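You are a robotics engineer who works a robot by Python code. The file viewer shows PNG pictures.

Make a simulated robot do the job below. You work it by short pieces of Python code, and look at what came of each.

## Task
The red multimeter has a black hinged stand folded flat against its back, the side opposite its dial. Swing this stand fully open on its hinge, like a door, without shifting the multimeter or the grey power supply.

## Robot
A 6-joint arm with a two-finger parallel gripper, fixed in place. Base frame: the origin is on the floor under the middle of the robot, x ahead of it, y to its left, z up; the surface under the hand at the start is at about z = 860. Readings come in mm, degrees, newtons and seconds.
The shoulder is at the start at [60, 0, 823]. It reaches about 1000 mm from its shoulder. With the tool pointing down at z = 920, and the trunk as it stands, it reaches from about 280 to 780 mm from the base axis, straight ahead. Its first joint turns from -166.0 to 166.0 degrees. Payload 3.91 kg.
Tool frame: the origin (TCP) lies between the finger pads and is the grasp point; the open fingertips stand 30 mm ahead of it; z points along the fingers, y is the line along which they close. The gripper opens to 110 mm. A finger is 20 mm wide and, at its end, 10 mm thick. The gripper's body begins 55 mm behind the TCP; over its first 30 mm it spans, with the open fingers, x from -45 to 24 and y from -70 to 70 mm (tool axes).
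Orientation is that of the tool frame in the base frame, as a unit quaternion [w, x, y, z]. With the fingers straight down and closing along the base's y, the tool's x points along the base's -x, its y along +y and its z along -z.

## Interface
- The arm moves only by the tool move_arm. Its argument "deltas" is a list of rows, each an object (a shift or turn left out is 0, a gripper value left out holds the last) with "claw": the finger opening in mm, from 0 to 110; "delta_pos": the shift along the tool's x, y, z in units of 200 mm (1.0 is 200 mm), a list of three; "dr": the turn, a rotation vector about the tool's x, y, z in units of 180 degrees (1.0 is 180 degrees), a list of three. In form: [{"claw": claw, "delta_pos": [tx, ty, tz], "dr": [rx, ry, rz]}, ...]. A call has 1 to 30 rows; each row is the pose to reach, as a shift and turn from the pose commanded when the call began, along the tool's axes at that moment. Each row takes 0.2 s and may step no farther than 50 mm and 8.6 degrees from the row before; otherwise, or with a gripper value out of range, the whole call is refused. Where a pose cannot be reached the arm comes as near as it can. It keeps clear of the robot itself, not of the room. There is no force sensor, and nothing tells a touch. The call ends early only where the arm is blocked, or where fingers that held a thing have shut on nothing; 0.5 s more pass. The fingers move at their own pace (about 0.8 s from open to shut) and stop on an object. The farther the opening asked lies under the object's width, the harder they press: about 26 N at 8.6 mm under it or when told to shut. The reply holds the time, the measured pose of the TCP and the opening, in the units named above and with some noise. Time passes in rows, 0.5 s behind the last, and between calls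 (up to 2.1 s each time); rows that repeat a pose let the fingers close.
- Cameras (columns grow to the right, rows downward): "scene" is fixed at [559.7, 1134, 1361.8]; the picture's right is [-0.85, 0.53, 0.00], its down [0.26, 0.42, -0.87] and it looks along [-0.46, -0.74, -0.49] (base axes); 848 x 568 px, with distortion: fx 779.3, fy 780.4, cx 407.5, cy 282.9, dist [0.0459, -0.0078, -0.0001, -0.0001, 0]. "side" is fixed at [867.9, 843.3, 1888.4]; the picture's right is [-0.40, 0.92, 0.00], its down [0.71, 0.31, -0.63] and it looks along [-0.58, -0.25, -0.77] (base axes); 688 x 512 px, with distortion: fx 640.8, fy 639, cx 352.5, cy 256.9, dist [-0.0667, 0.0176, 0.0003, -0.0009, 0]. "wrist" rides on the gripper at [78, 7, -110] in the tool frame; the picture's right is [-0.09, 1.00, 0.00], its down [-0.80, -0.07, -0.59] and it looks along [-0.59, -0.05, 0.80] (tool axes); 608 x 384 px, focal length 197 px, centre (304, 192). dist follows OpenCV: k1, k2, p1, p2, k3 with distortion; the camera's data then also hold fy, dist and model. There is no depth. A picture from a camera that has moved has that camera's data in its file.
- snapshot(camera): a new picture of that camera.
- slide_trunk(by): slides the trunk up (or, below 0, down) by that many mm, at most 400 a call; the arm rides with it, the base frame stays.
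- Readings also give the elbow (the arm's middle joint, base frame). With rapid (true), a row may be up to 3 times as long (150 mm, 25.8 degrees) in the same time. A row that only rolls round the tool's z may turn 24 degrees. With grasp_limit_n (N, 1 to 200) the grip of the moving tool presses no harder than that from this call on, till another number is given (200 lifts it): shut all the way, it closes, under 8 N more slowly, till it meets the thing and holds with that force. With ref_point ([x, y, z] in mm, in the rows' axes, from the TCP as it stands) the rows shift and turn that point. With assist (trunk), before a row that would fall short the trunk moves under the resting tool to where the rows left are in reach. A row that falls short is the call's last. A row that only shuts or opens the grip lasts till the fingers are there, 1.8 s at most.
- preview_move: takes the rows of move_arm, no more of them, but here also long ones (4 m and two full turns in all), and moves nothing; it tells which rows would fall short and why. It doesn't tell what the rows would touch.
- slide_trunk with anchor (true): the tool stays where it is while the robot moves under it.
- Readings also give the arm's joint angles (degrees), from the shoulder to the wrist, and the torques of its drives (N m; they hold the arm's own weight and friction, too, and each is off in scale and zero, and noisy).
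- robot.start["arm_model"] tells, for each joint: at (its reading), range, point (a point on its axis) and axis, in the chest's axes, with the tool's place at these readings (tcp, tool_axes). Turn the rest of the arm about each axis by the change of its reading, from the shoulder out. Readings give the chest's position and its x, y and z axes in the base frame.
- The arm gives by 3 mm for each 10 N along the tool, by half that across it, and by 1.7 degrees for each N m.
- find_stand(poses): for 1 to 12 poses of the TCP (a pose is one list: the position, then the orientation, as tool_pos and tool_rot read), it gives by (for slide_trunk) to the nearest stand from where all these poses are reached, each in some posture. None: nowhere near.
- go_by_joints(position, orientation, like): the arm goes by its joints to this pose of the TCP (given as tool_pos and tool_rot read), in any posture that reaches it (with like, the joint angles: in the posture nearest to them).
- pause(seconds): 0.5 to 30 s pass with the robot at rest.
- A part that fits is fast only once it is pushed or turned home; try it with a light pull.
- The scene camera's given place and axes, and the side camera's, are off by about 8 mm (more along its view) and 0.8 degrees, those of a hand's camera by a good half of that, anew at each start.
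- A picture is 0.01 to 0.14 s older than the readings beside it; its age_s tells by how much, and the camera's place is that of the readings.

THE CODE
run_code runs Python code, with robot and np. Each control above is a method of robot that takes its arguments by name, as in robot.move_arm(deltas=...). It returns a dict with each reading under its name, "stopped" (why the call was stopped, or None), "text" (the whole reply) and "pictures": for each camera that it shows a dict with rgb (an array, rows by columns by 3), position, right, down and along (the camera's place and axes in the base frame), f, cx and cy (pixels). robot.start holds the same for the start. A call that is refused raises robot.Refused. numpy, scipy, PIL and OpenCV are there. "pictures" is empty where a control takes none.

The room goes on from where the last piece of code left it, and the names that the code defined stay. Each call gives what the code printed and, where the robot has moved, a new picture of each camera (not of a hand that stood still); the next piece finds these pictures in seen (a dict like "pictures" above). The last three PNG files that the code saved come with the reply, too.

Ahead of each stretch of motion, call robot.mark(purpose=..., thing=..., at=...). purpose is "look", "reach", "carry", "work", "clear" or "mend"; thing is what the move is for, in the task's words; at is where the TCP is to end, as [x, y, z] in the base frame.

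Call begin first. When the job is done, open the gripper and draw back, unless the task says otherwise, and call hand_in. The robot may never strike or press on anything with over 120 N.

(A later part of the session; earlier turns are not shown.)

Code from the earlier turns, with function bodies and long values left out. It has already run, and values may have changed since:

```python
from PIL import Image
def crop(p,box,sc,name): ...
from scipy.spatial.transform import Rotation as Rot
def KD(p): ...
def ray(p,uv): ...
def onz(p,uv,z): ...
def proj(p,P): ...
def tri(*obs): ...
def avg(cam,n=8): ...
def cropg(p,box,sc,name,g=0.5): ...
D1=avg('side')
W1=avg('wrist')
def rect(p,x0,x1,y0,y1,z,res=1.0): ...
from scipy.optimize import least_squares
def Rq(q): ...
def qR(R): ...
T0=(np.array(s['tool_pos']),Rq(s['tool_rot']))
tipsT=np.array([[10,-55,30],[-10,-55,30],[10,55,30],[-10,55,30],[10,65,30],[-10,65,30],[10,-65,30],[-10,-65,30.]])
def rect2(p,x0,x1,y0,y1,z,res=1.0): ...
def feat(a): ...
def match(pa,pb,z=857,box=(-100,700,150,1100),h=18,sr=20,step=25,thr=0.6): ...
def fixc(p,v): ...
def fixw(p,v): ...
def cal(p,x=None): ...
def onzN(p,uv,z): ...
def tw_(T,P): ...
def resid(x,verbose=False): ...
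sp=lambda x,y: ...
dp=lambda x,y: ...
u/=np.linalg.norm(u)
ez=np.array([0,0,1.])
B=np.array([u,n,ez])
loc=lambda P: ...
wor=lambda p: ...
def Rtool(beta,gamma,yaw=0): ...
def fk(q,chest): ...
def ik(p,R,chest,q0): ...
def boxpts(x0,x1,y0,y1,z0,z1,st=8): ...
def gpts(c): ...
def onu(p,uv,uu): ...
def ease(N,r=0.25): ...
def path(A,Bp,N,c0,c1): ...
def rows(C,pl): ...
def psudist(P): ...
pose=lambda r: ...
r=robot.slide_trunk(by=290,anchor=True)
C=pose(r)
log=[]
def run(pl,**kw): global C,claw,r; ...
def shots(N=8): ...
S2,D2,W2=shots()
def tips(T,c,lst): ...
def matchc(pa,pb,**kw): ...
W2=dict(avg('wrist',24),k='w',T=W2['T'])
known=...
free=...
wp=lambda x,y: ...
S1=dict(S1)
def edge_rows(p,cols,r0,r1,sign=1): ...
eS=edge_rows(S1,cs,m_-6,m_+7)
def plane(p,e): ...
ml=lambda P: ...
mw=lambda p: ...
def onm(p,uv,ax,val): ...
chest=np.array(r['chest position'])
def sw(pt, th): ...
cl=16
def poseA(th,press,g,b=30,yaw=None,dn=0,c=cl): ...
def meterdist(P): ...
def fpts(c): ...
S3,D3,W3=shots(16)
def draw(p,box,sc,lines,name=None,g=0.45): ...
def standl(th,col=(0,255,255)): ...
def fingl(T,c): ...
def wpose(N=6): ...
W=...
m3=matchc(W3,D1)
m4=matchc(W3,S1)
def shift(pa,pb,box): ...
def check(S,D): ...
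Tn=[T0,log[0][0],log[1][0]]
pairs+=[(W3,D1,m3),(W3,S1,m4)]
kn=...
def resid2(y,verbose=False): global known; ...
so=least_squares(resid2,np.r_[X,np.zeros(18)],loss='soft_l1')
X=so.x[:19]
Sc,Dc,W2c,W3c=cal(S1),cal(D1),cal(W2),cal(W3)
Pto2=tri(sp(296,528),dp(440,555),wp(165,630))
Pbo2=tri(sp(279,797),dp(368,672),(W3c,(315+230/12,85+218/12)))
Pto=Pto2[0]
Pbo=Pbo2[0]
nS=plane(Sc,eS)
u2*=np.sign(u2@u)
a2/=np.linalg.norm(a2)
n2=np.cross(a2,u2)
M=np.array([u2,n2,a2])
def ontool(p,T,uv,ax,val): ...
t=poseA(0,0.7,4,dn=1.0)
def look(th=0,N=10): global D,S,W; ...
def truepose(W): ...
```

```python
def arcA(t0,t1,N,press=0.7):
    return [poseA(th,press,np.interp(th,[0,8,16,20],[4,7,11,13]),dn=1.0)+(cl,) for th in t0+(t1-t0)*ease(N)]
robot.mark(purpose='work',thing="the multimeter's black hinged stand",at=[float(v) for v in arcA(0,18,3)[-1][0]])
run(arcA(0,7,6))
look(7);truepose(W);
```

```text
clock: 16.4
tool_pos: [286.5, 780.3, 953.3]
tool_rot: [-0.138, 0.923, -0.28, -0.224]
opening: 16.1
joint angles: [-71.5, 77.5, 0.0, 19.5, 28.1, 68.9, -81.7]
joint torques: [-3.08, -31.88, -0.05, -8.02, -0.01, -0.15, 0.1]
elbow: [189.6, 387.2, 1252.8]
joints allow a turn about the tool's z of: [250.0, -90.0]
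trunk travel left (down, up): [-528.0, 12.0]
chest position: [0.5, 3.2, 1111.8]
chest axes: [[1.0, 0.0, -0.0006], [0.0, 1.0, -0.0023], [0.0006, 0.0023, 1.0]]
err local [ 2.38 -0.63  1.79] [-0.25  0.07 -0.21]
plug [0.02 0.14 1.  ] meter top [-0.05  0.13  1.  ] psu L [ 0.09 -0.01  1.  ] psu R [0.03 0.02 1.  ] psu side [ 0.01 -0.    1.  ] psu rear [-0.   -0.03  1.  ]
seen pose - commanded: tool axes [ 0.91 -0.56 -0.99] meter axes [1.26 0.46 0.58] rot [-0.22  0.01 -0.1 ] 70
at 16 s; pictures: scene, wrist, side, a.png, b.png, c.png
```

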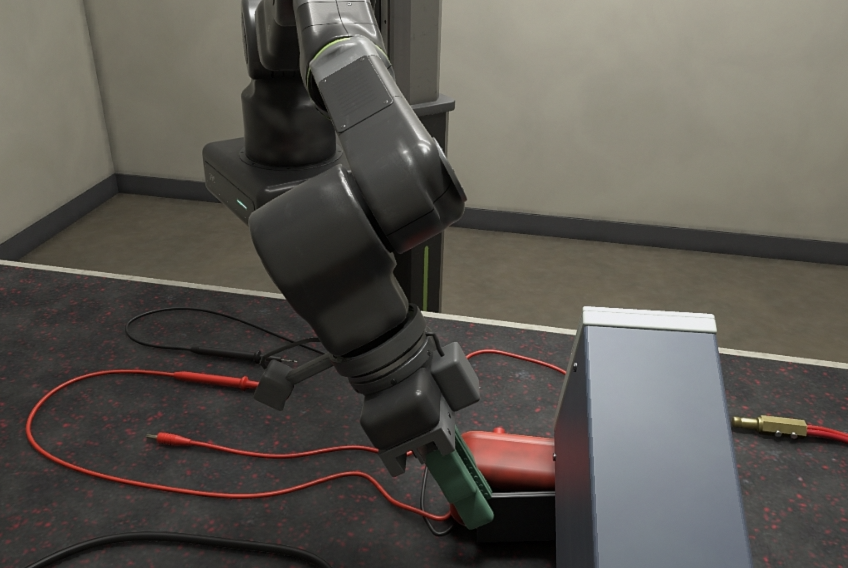

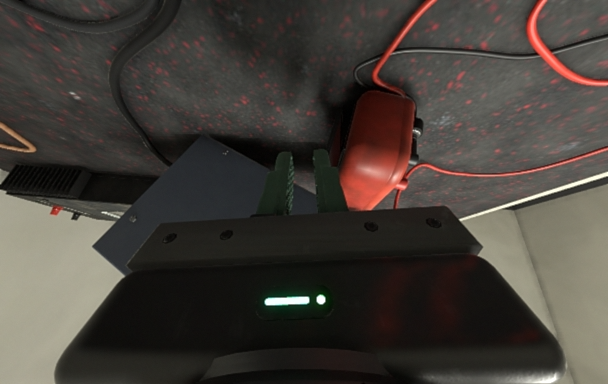

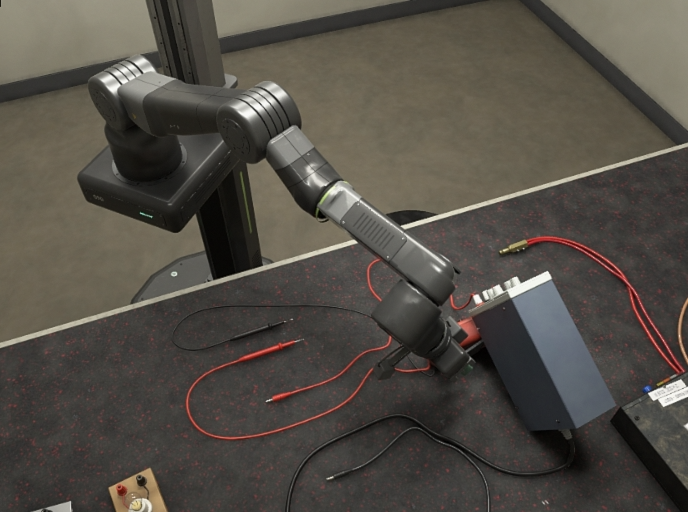

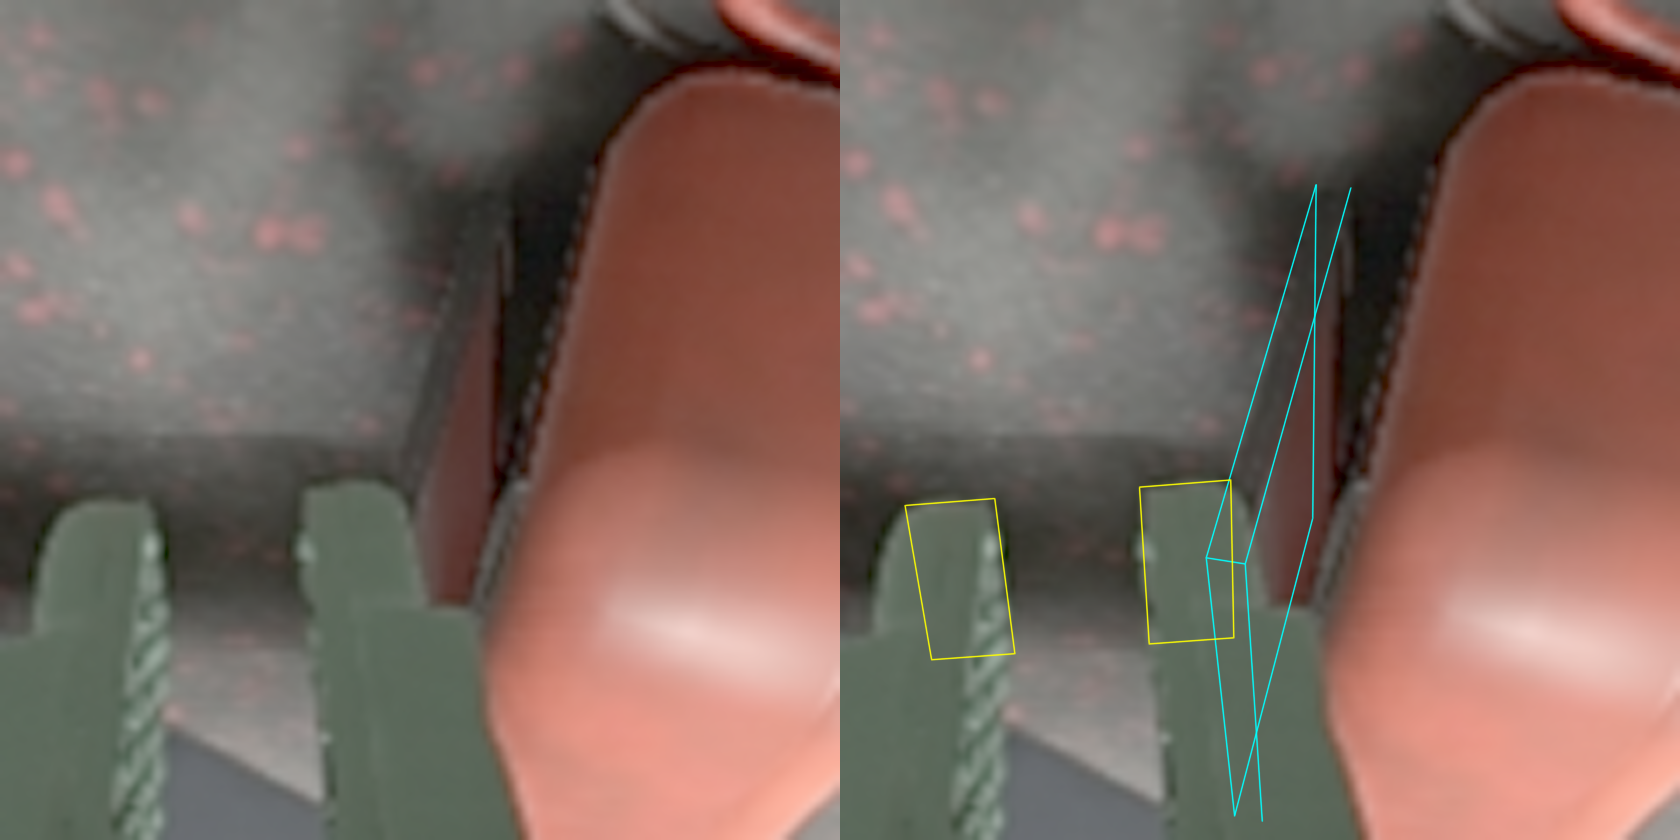

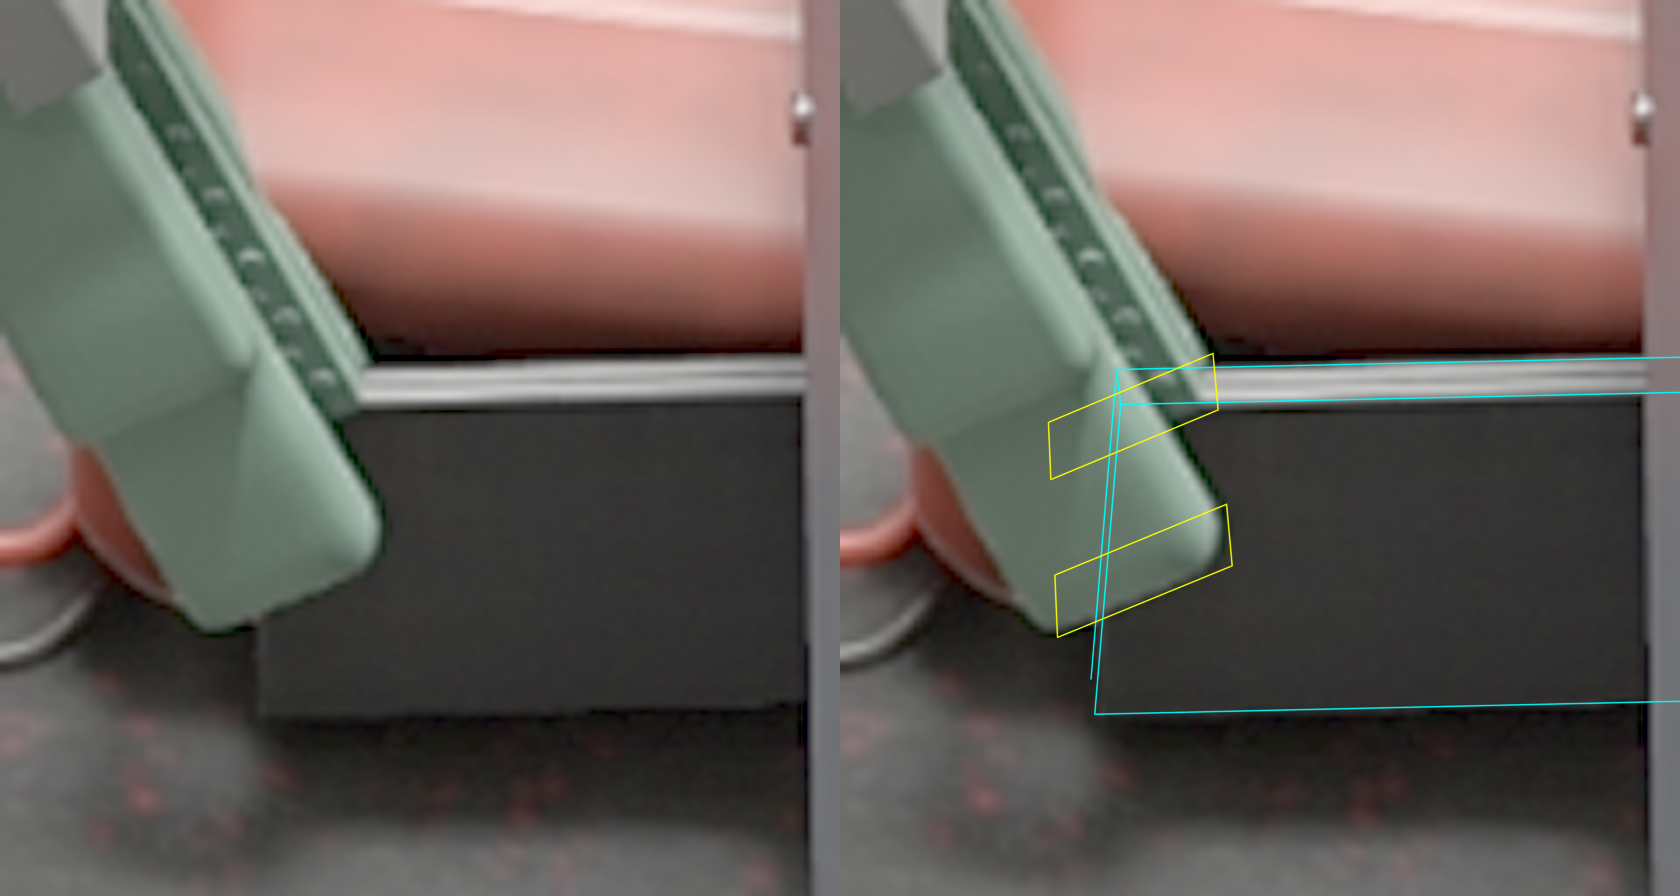

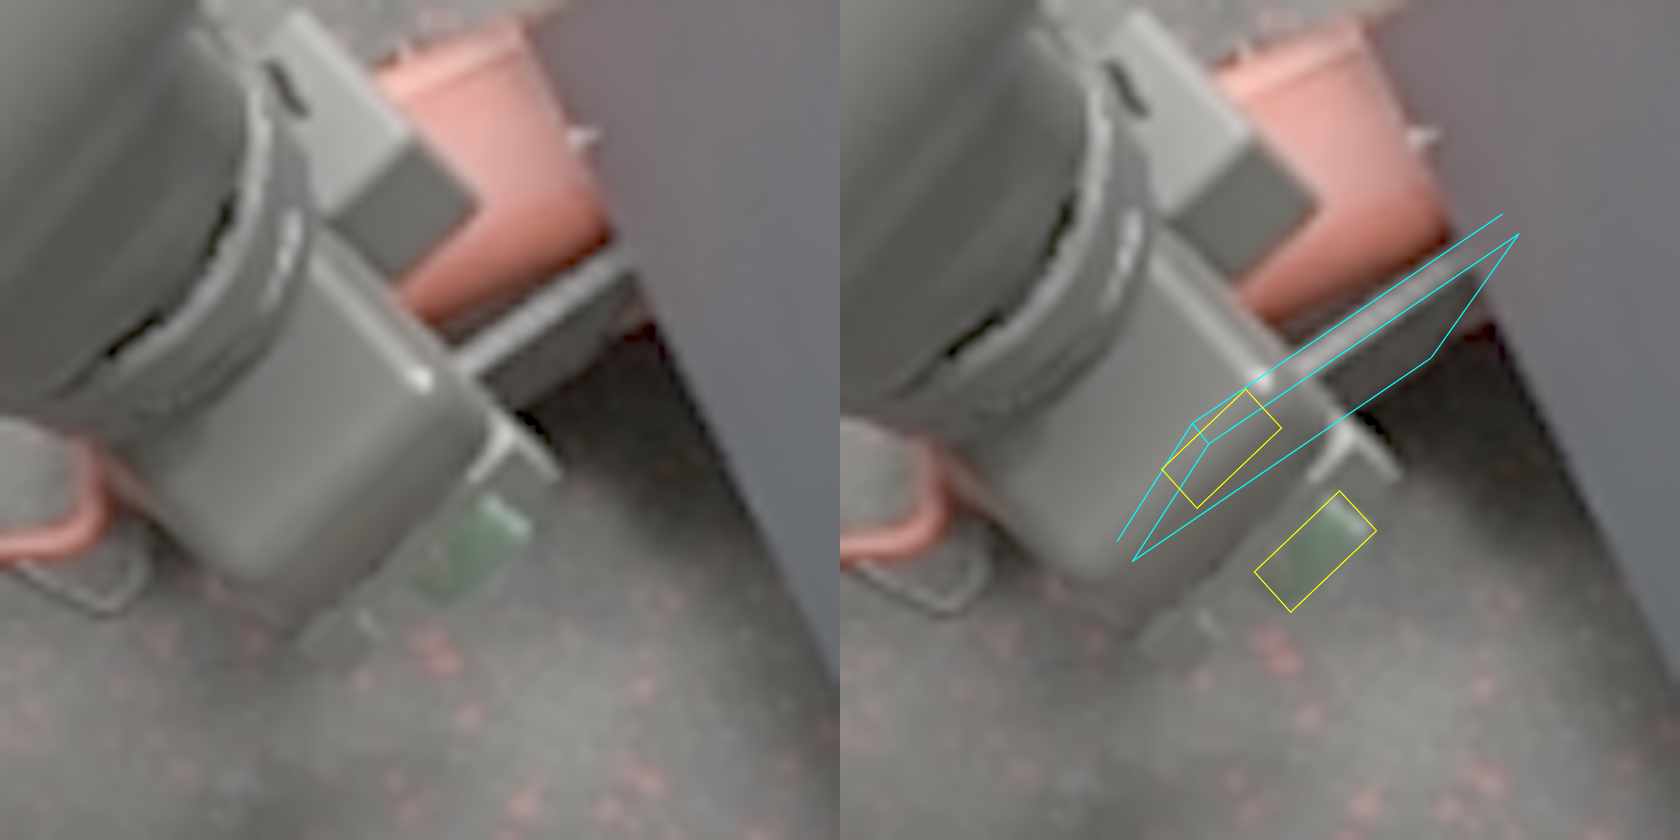

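```python
def poseB(th,press=0.7):
    g=np.interp(th,[0,8,16,24,35,45,60],[4,7,10.5,14,18.5,22,27]);yaw=np.interp(th,[0,7,60],[0,7,40])
    R=Rtool(30,g,-0.8+yaw)
    return sw((0,-1.7,0),th)-R@np.array([1,16.67,29.72-press]),R
print(poseB(7)[0]-C[0])
q=r['joint angles']
for th in(16,24,30,36,45,55,60):
    p,R=poseB(th);print(th,ik(p,R,chest,q)[0],round(psudist(p+gpts(cl)@R.T),1),'bottom corner z',sw((0,0,-58.8),th)[2]-X[18])
def arcB(t0,t1,N,press=0.7): return [poseB(th,press)+(cl,) for th in t0+(t1-t0)*ease(N)]
pl=arcB(7,24,8);pv=robot.preview_move(deltas=rows(C,pl))['text'];print(pv)
if 'every row' in pv:
    run(pl);look(24);truepose(W)
```

```text
[-0.03  0.04  0.14]
16 [-72.03  77.56   0.    20.19  27.13  64.81 -86.63] 39.6 bottom corner z 4.197106396116851
24 [-72.54  77.31   0.    21.26  26.32  60.88 -91.04] 34.6 bottom corner z 2.4972239549712185
30 [-72.99  77.25   0.    21.85  25.65  58.11 -94.43] 30.0 bottom corner z 1.2935323631254505
36 [-73.52  77.22   0.    22.42  24.92  55.36 -97.98] 24.3 bottom corner z 0.16560524524152243
45 [ -74.39   77.38    0.     22.85   23.69   51.76 -103.52] 10.6 bottom corner z -1.3574548519599148
55 [ -75.53   77.55    0.     23.47   22.09   47.74 -110.18] 0.0 bottom corner z -2.7720416637699827
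60 [ -76.17   77.58    0.     23.94   21.16   45.6  -113.7 ] 0.0 bottom corner z -3.3565216221768424
every row is in reach
clock: 18.4
tool_pos: [287.5, 797.8, 951.2]
tool_rot: [-0.208, 0.937, -0.21, -0.185]
opening: 16.0
joint angles: [-72.5, 76.7, 0.0, 22.0, 26.4, 60.4, -91.2]
joint torques: [-3.95, -32.49, -0.13, -7.66, 0.14, -0.04, 0.06]
elbow: [182.6, 388.4, 1256.7]
joints allow a turn about the tool's z of: [260.0, -80.0]
trunk travel left (down, up): [-528.0, 12.0]
chest position: [0.6, 3.4, 1111.8]
chest axes: [[1.0, -0.0002, -0.0006], [0.0002, 1.0, -0.0025], [0.0006, 0.0025, 1.0]]
err local [-0.1  -1.55  0.84] [ 0.16  0.11 -0.1 ]
plug [-0.03  0.18  1.  ] meter top [-0.08  0.16  1.  ] psu L [ 0.1  -0.01  1.  ] psu R [0.08 0.01 1.  ] psu side [ 0. -0.  1.] psu rear [-0.03 -0.01  1.  ]
seen pose - commanded: tool axes [ 0.26 -0.66 -0.92] meter axes [0.59 0.33 0.95] rot [ 0.14 -0.04 -0.03] 55
at 18 s; pictures: scene, wrist, side, a.png, b.png, c.png
```

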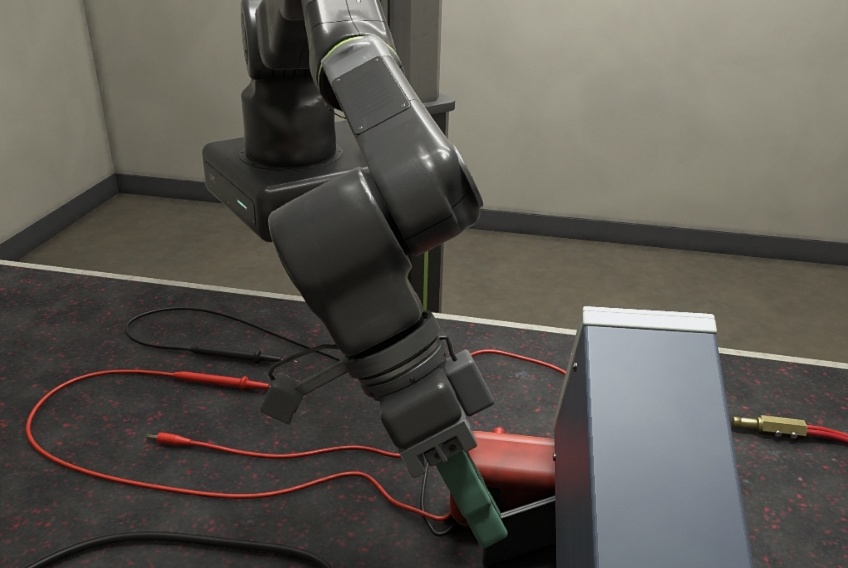

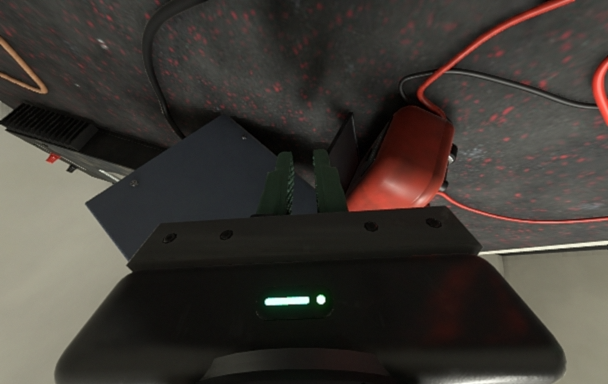

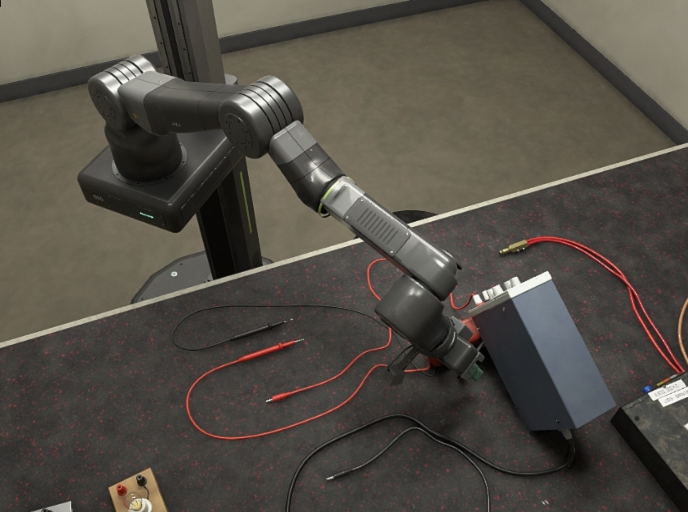

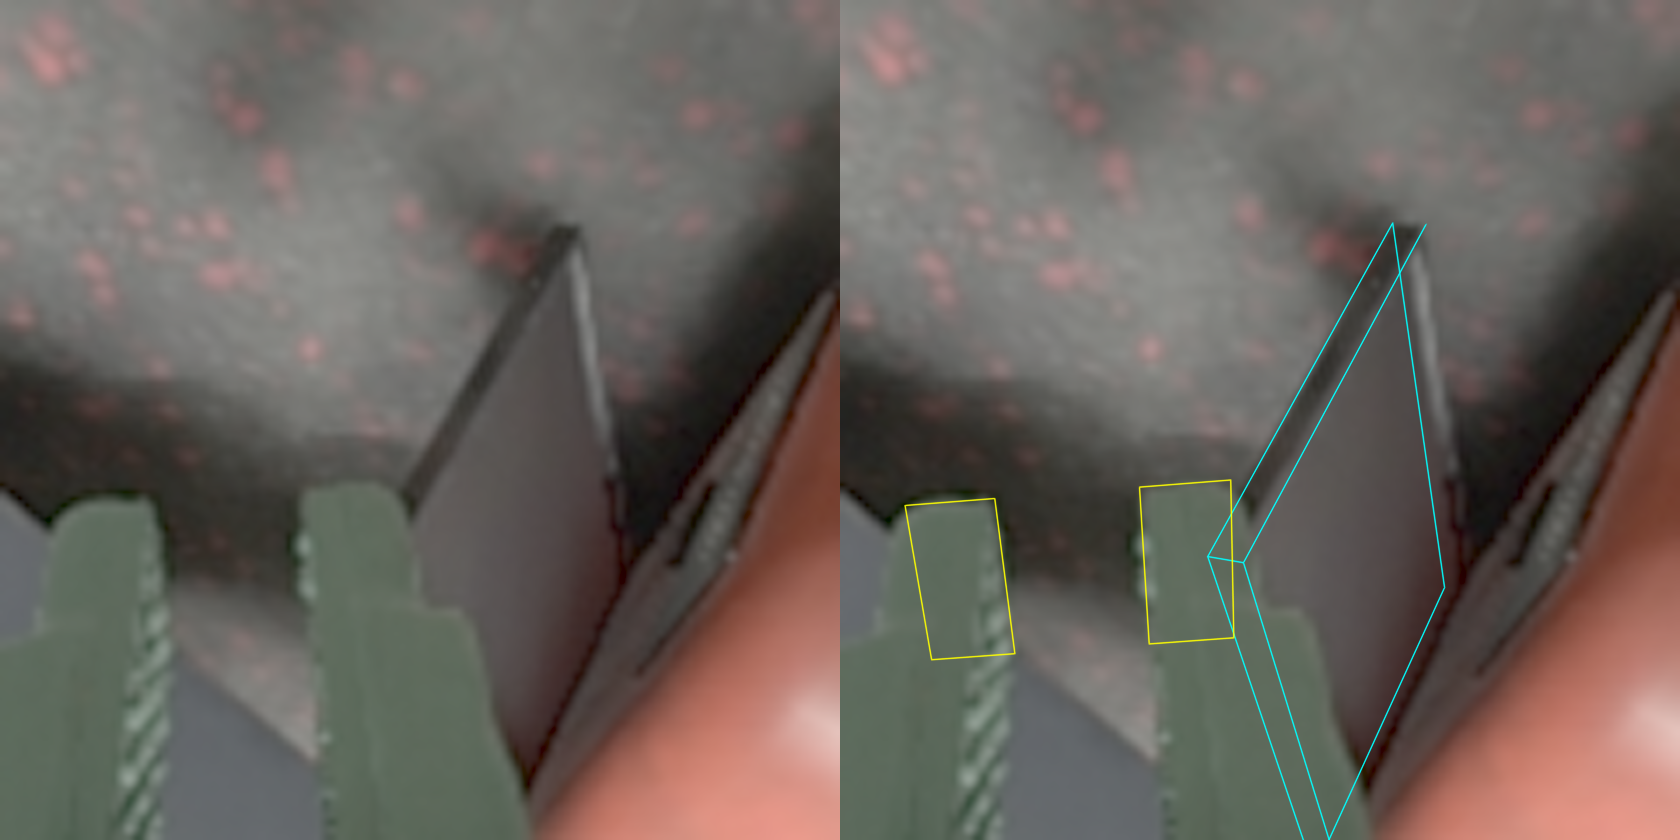

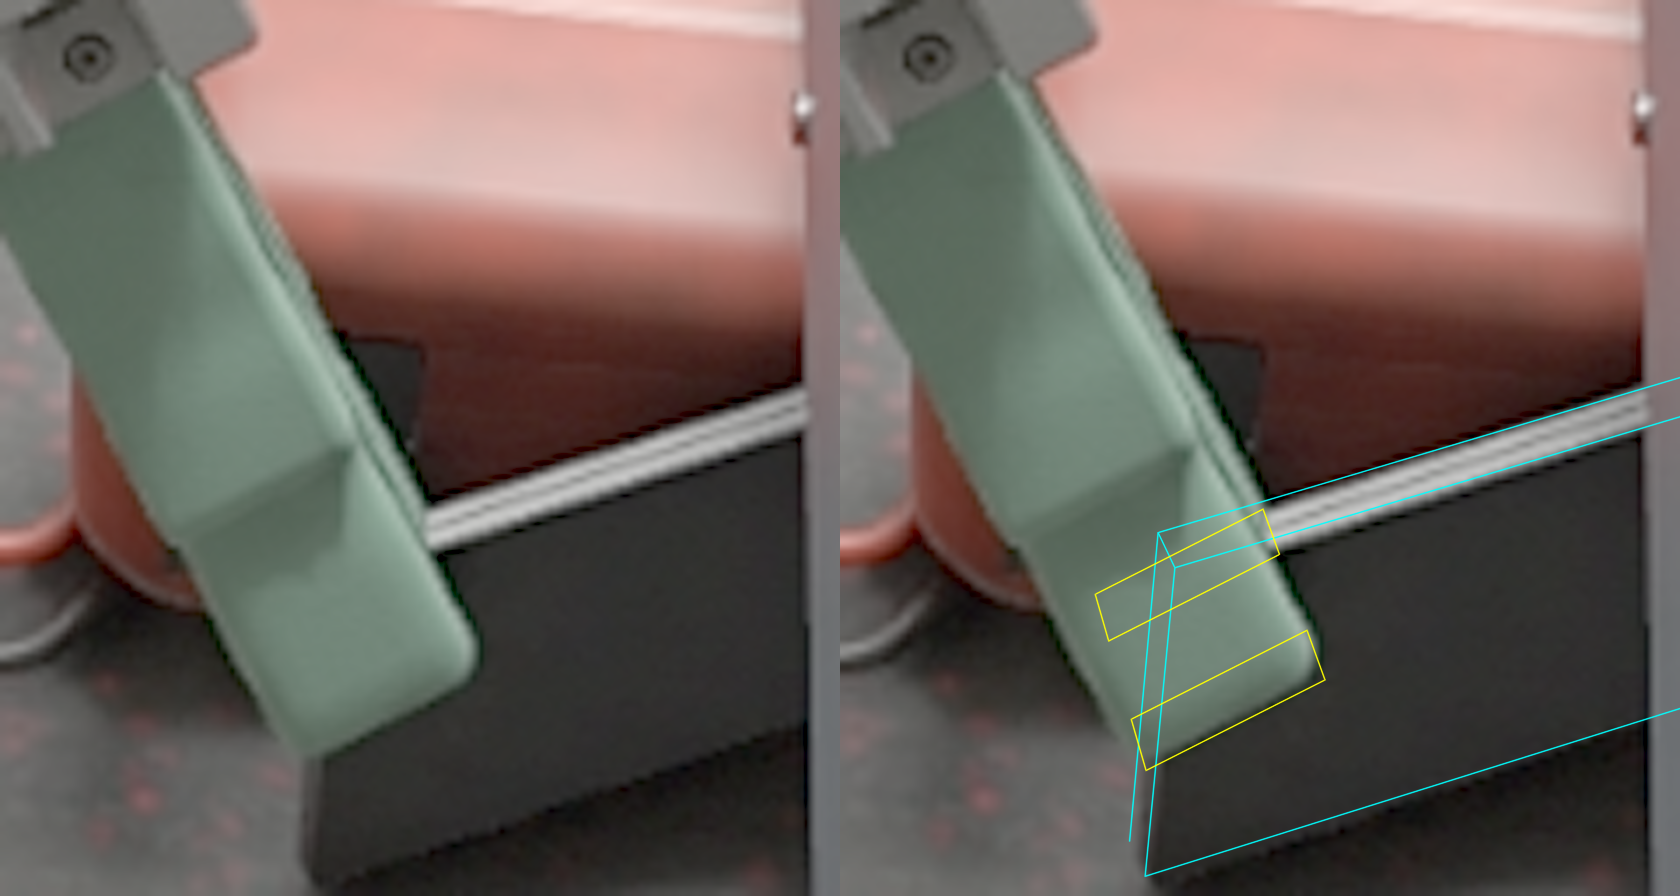

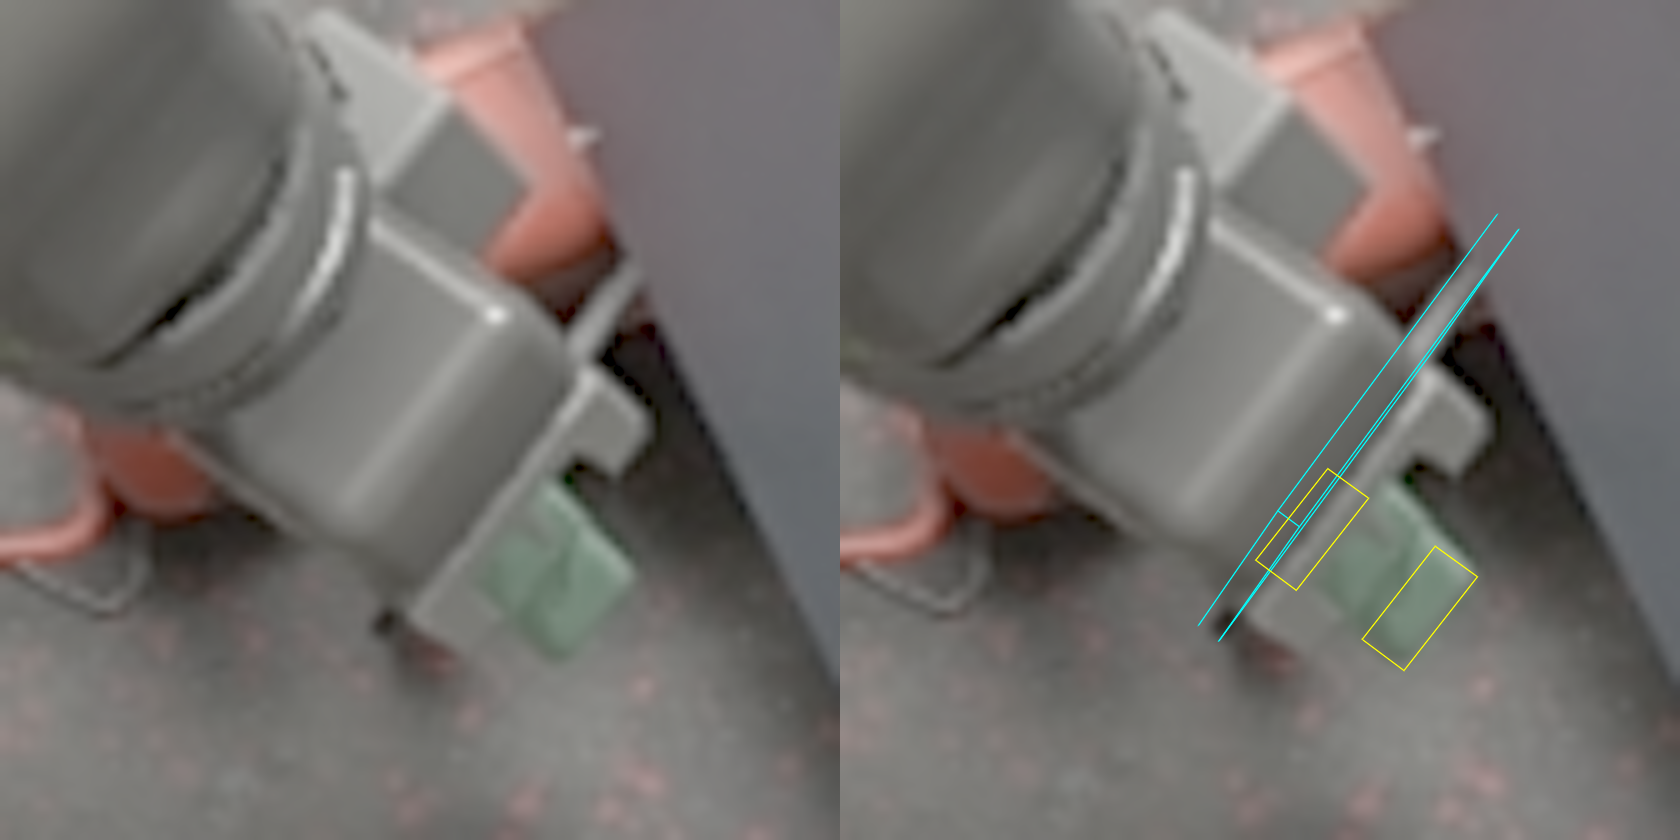

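```python
S5,D5,W5=S,D,W;W5['T']=truepose(W5);W5c=cal(W5)
def topline(S,th,r0=22,r1=54):
    # centre line of the bright top edge, as points in the meter frame
    pts=[]
    a,b=proj(Sc,[sw((-r0,-2,0),th),sw((-r1,-2,0),th)])
    cs=np.arange(int(a[0]),min(int(b[0]),553));m_=a[1]+(cs-a[0])*(b[1]-a[1])/(b[0]-a[0])
    e=edge_rows(S,cs,m_-9,np.minimum(m_+10,568));P=np.array([onm(Sc,x,2,0) for x in e])
    k=np.polyfit(P[:,0],P[:,1],1);return k,np.std(P[:,1]-np.polyval(k,P[:,0]))
k0,e0=topline(S1,0,4);k5,e5=topline(S5,25,18)
print(np.degrees(np.arctan(k0[0])),k0,e0,np.degrees(np.arctan(k5[0])),k5,e5,'cross',(k5[1]-k0[1])/(k0[0]-k5[0]))
Pb=tri((Sc,(440+316/7,440+889/7)),(W5c,(270+554/7,80+227/7)));print(Pb,ml(Pb[0]),Pb[0][2]-X[18])
Pb=tri((Sc,(440+299/7,440+860/7)),(W5c,(270+581/7,80+228/7)));print(Pb,ml(Pb[0]),Pb[0][2]-X[18])
print([onm(W5c,(270+x/7,80+y/7),2,-58.8) for x,y in[(554,227),(581,228),(622,585)]])
cropg(W5,(320,95,400,215),9,'a.png',0.35)
cropg(S5,(465,470,565,568),10,'b.png',0.35)
# contact force from joint torques
def jac(q):
    p,R,o=fk(q,chest);J=[]
    for i in[0,1,3,4,5,6]:
        q2=np.array(q,float);q2[i]+=0.01;p2,R2,_=fk(q2,chest);c=np.array([1,17,30.])
        J.append(((p2+R2@c)-(p+R@c))/np.radians(.01)/1000)
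    return np.array(J)
for Cc,rr in log[1:]: print(rr['joint torques'],rr['joint angles'])
print(jac(r['joint angles'])@M.T)
```

```text
seen pose - commanded: tool axes [ 0.26 -0.66 -0.92] meter axes [0.59 0.33 0.95] rot [ 0.14 -0.04 -0.03] 55
0.014615667726570499 [ 0.   -2.27] 0.12314723548510227 25.776430226853286 [ 0.48 31.07] 0.104010699991971 cross -69.08103363014357
(array([266.74, 792.51, 861.19]), [0.2, 0.2]) [ -8.36  28.89 -59.66] 1.539134914346846
(array([266.26, 788.81, 862.1 ]), [0.4, 0.4]) [ -6.47  25.57 -59.37] 2.446428352976909
[array([ -7.81,  28.65, -58.8 ]), array([ -6.31,  25.28, -58.8 ]), array([-70.82,  -2.81, -58.8 ])]
[-0.48, -33.52, 0.0, -8.54, -0.3, -0.18, 0.0] [-71.1, 75.9, 0.0, 21.2, 28.5, 70.2, -76.6]
[-2.87, -32.02, 0.17, -8.38, -0.17, -0.25, 0.1] [-71.4, 77.3, 0.0, 19.6, 28.5, 71.2, -76.3]
[-3.08, -31.88, -0.05, -8.02, -0.01, -0.15, 0.1] [-71.5, 77.5, 0.0, 19.5, 28.1, 68.9, -81.7]
[-3.95, -32.49, -0.13, -7.66, 0.14, -0.04, 0.06] [-72.5, 76.7, 0.0, 22.0, 26.4, 60.4, -91.2]
[[ 0.76  0.32  0.06]
 [ 0.07 -0.02 -0.84]
 [ 0.12 -0.23 -0.47]
 [-0.21 -0.08  0.02]
 [ 0.04 -0.21 -0.1 ]
 [-0.01 -0.01  0.01]]
at 18 s; pictures: a.png, b.png
```

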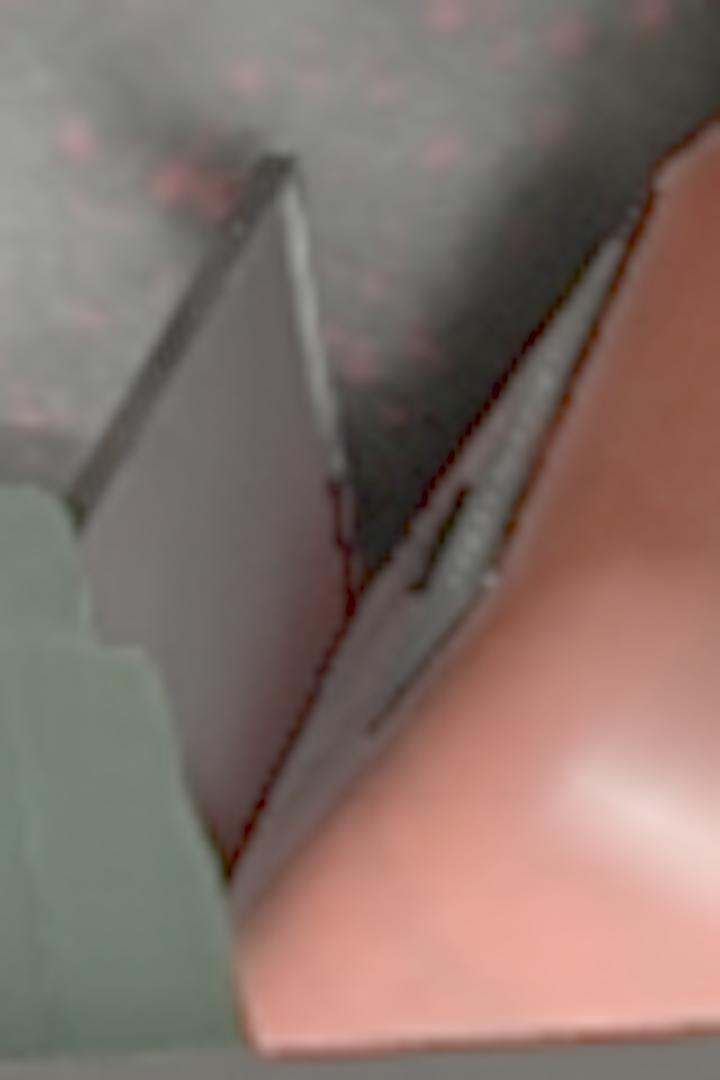

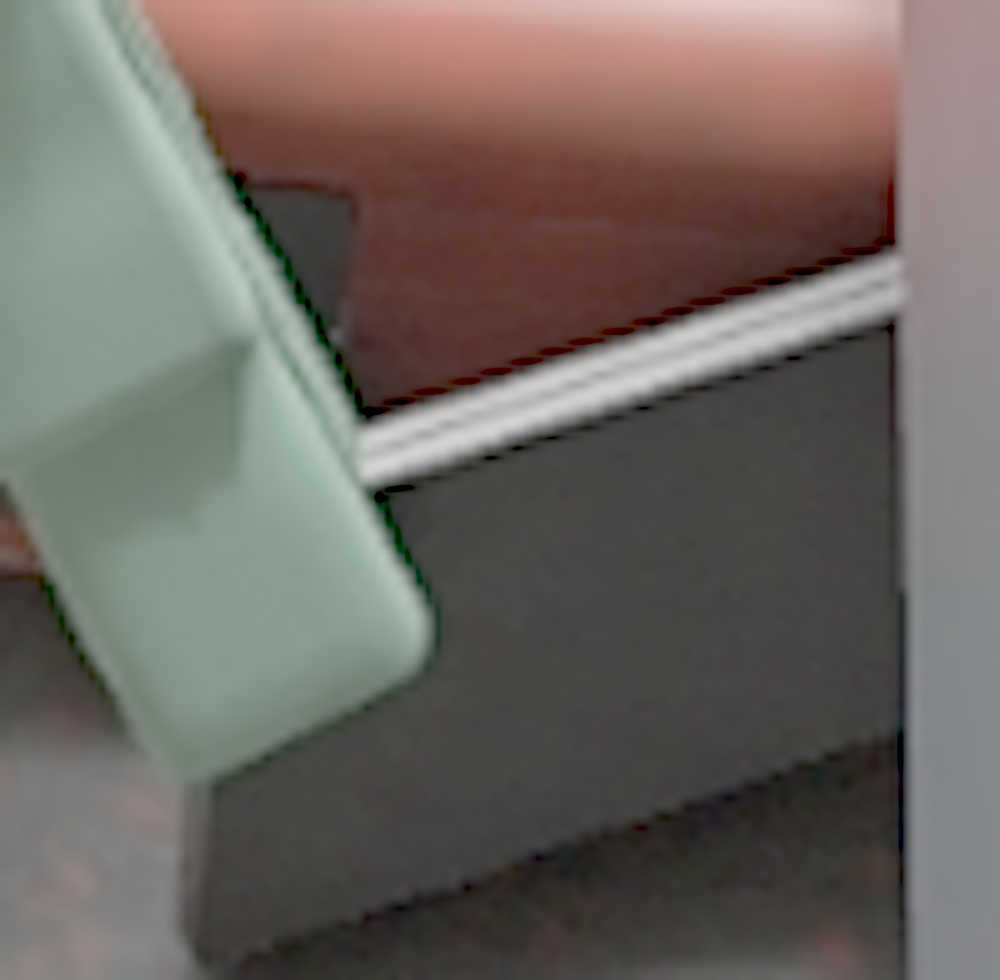

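```python
Hm=np.array([-69.1,-2.2,0.])
def gpts(c):
    h=c/2
    return np.vstack([boxpts(-10,10,h,h+10.5,0,30,3),boxpts(-10,10,-h-10.5,-h,0,30,3),boxpts(-12,12,h,h+16,-55,0),boxpts(-12,12,-h-16,-h,-55,0),
      boxpts(-25,25,-72,72,-130,-55),boxpts(-47,-20,-28,28,-130,-55),boxpts(40,100,-20,35,-140,-85),boxpts(-50,50,-50,50,-250,-130)])
def inplate(P,th): return Rot.from_rotvec([0,0,-np.radians(th)]).apply(ml(P)-Hm)+Hm
def platedist(P,th):
    L=inplate(P,th);lo=np.array([-71,-4.3,-59]);hi=np.zeros(3)
    return np.linalg.norm(np.maximum(0,np.maximum(lo-L,L-hi)),axis=1).min()
fin=boxpts(-10,10,8,18.3,0,30,0.7);fout=fin*[1,-1,1]
def poseP(th,gap=0,rr=-11,h=-9):
    R=Rtool(np.interp(th,[26,65],[30,38]),np.interp(th,[26,45,65],[14,18,23]),np.interp(th,[26,40,65],[16.8,14,0]))
    V=np.array([[-10,8,30.],[10,8,30.]])
    p=sw((rr,-4.3-gap,h),th)-R@V[0]
    L=inplate(p+V@R.T,th);ex=L[:,1].max()-L[0,1]
    return p-ex*(sw((0,1,0),th)-sw((0,0,0),th)),R
for th in(26,30,35,40,45,50,55,60,65):
    p,R=poseP(th);print(th,ik(p,R,chest,q)[0],'psu',round(psudist(p+gpts(cl)@R.T),1),'outer',round(platedist(p+fout@R.T,th),1),'meter',round(meterdist(p+gpts(cl)@R.T),1),inplate(p+np.array([[-10,8,30.],[10,8,30.]])@R.T,th).ravel())
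tP=poseP(25.8,gap=1.5)
print(C[1].T@(tP[0]-C[0]),[C[1].T@(sw(x,25.8)-C[0]) for x in[(0,0,0),(0,-4.3,0),(-15,-4.3,0)]])
```

```text
26 [-72.73  76.17   0.    26.06  27.24  57.53 -92.77] psu 35.9 outer 5.3 meter 2.7 [-11.   -4.3  -9.    7.5  -5.6 -16.5]
30 [-72.61  76.48   0.    25.74  28.05  56.8  -92.32] psu 34.7 outer 4.5 meter 5.8 [-11.    -4.3   -9.     7.2   -7.05 -16.83]
35 [-72.48  76.88   0.    25.33  29.06  55.9  -91.74] psu 32.9 outer 3.7 meter 8.8 [-11.    -4.3   -9.     6.65  -8.79 -17.25]
40 [-72.39  77.28   0.    24.91  30.09  55.01 -91.13] psu 30.8 outer 2.9 meter 11.9 [-11.    -4.3   -9.     5.93 -10.45 -17.68]
45 [-72.32  77.64   0.    24.61  31.15  54.08 -88.9 ] psu 28.9 outer 2.2 meter 11.0 [-11.    -4.3   -9.     4.7  -12.37 -18.4 ]
50 [-72.32  77.9    0.    24.57  32.24  52.84 -86.77] psu 26.1 outer 1.8 meter 6.5 [-11.    -4.3   -9.     3.24 -14.07 -19.09]
55 [-72.34  78.14   0.    24.55  33.36  51.61 -84.71] psu 22.1 outer 1.5 meter 2.1 [-11.    -4.3   -9.     1.59 -15.5  -19.77]
60 [-72.4   78.37   0.    24.57  34.5   50.38 -82.73] psu 17.9 outer 2.1 meter -2.9 [-11.    -4.3   -9.    -0.2  -16.66 -20.43]
65 [-72.49  78.58   0.    24.64  35.68  49.14 -80.86] psu 13.4 outer 2.5 meter -6.3 [-11.    -4.3   -9.    -2.08 -17.53 -21.06]
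[ 4.27 17.69  8.08] [array([ 0.72, 13.74, 30.93]), array([ 0.98, 17.35, 28.61]), array([-12.89,  21.12,  32.9 ])]
at 18 s; pictures: none, as the robot has not moved
```

```python
from scipy.interpolate import CubicSpline
def spline(pts,N):
    pts=np.array(pts,float);d=np.r_[0,np.cumsum(np.linalg.norm(np.diff(pts,axis=0),axis=1))]
    return CubicSpline(d/d[-1],pts,bc_type='natural')(ease(N))
pl=[(C[0]+C[1]@v,C[1],cl) for v in spline([(0,0,0),(1,1.5,-4.5),(2.5,8,-5.5),(3.5,14,-3.5)],6)]
print([(round(platedist(p+fin@R.T,25.8),1),round(platedist(p+fout@R.T,25.8),1),round(meterdist(p+gpts(cl)@R.T),1)) for p,R,c in pl])
robot.mark(purpose='reach',thing="inner side of the multimeter's stand",at=[float(v) for v in poseP(26,gap=1,h=-7)[0]])
run(pl);look(25.8);truepose(W)
k,e=topline(S,26,20);print(np.degrees(np.arctan(k[0])),e,(k[1]-k0[1])/(k0[0]-k[0]))
```

```text
[(np.float64(0.2), np.float64(21.6), np.float64(19.3)), (np.float64(3.3), np.float64(20.8), np.float64(18.9)), (np.float64(4.4), np.float64(17.8), np.float64(15.7)), (np.float64(3.8), np.float64(13.9), np.float64(11.7)), (np.float64(4.4), np.float64(10.1), np.float64(7.9)), (np.float64(4.9), np.float64(8.9), np.float64(6.7))]
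clock: 19.8
tool_pos: [285.8, 783.6, 947.6]
tool_rot: [-0.208, 0.937, -0.211, -0.185]
opening: 15.9
joint angles: [-72.4, 74.6, 0.0, 27.3, 27.5, 57.7, -93.0]
joint torques: [-1.16, -33.29, -0.01, -8.41, -0.41, -0.35, -0.03]
elbow: [181.8, 382.0, 1275.9]
joints allow a turn about the tool's z of: [260.0, -80.0]
trunk travel left (down, up): [-528.0, 12.0]
chest position: [0.3, 3.7, 1111.8]
chest axes: [[1.0, -0.0001, -0.0004], [0.0001, 1.0, -0.0028], [0.0004, 0.0028, 1.0]]
err local [ 0.63 -0.85  0.13] [ 0.13  0.12 -0.21]
plug [-0.    0.18  1.  ] meter top [-0.07  0.16  1.  ] psu L [ 0.1  -0.01  1.  ] psu R [0.04 0.02 1.  ] psu side [ 0.   -0.01  1.  ] psu rear [-0.01 -0.02  1.  ]
seen pose - commanded: tool axes [ 0.02 -0.39  0.75] meter axes [-0.41  0.61 -0.41] rot [ 0.08  0.1  -0.01] 59
25.712787689833572 0.10463040689382402 -69.13425594300598
at 20 s; pictures: scene, wrist, side, a.png, b.png, c.png
```

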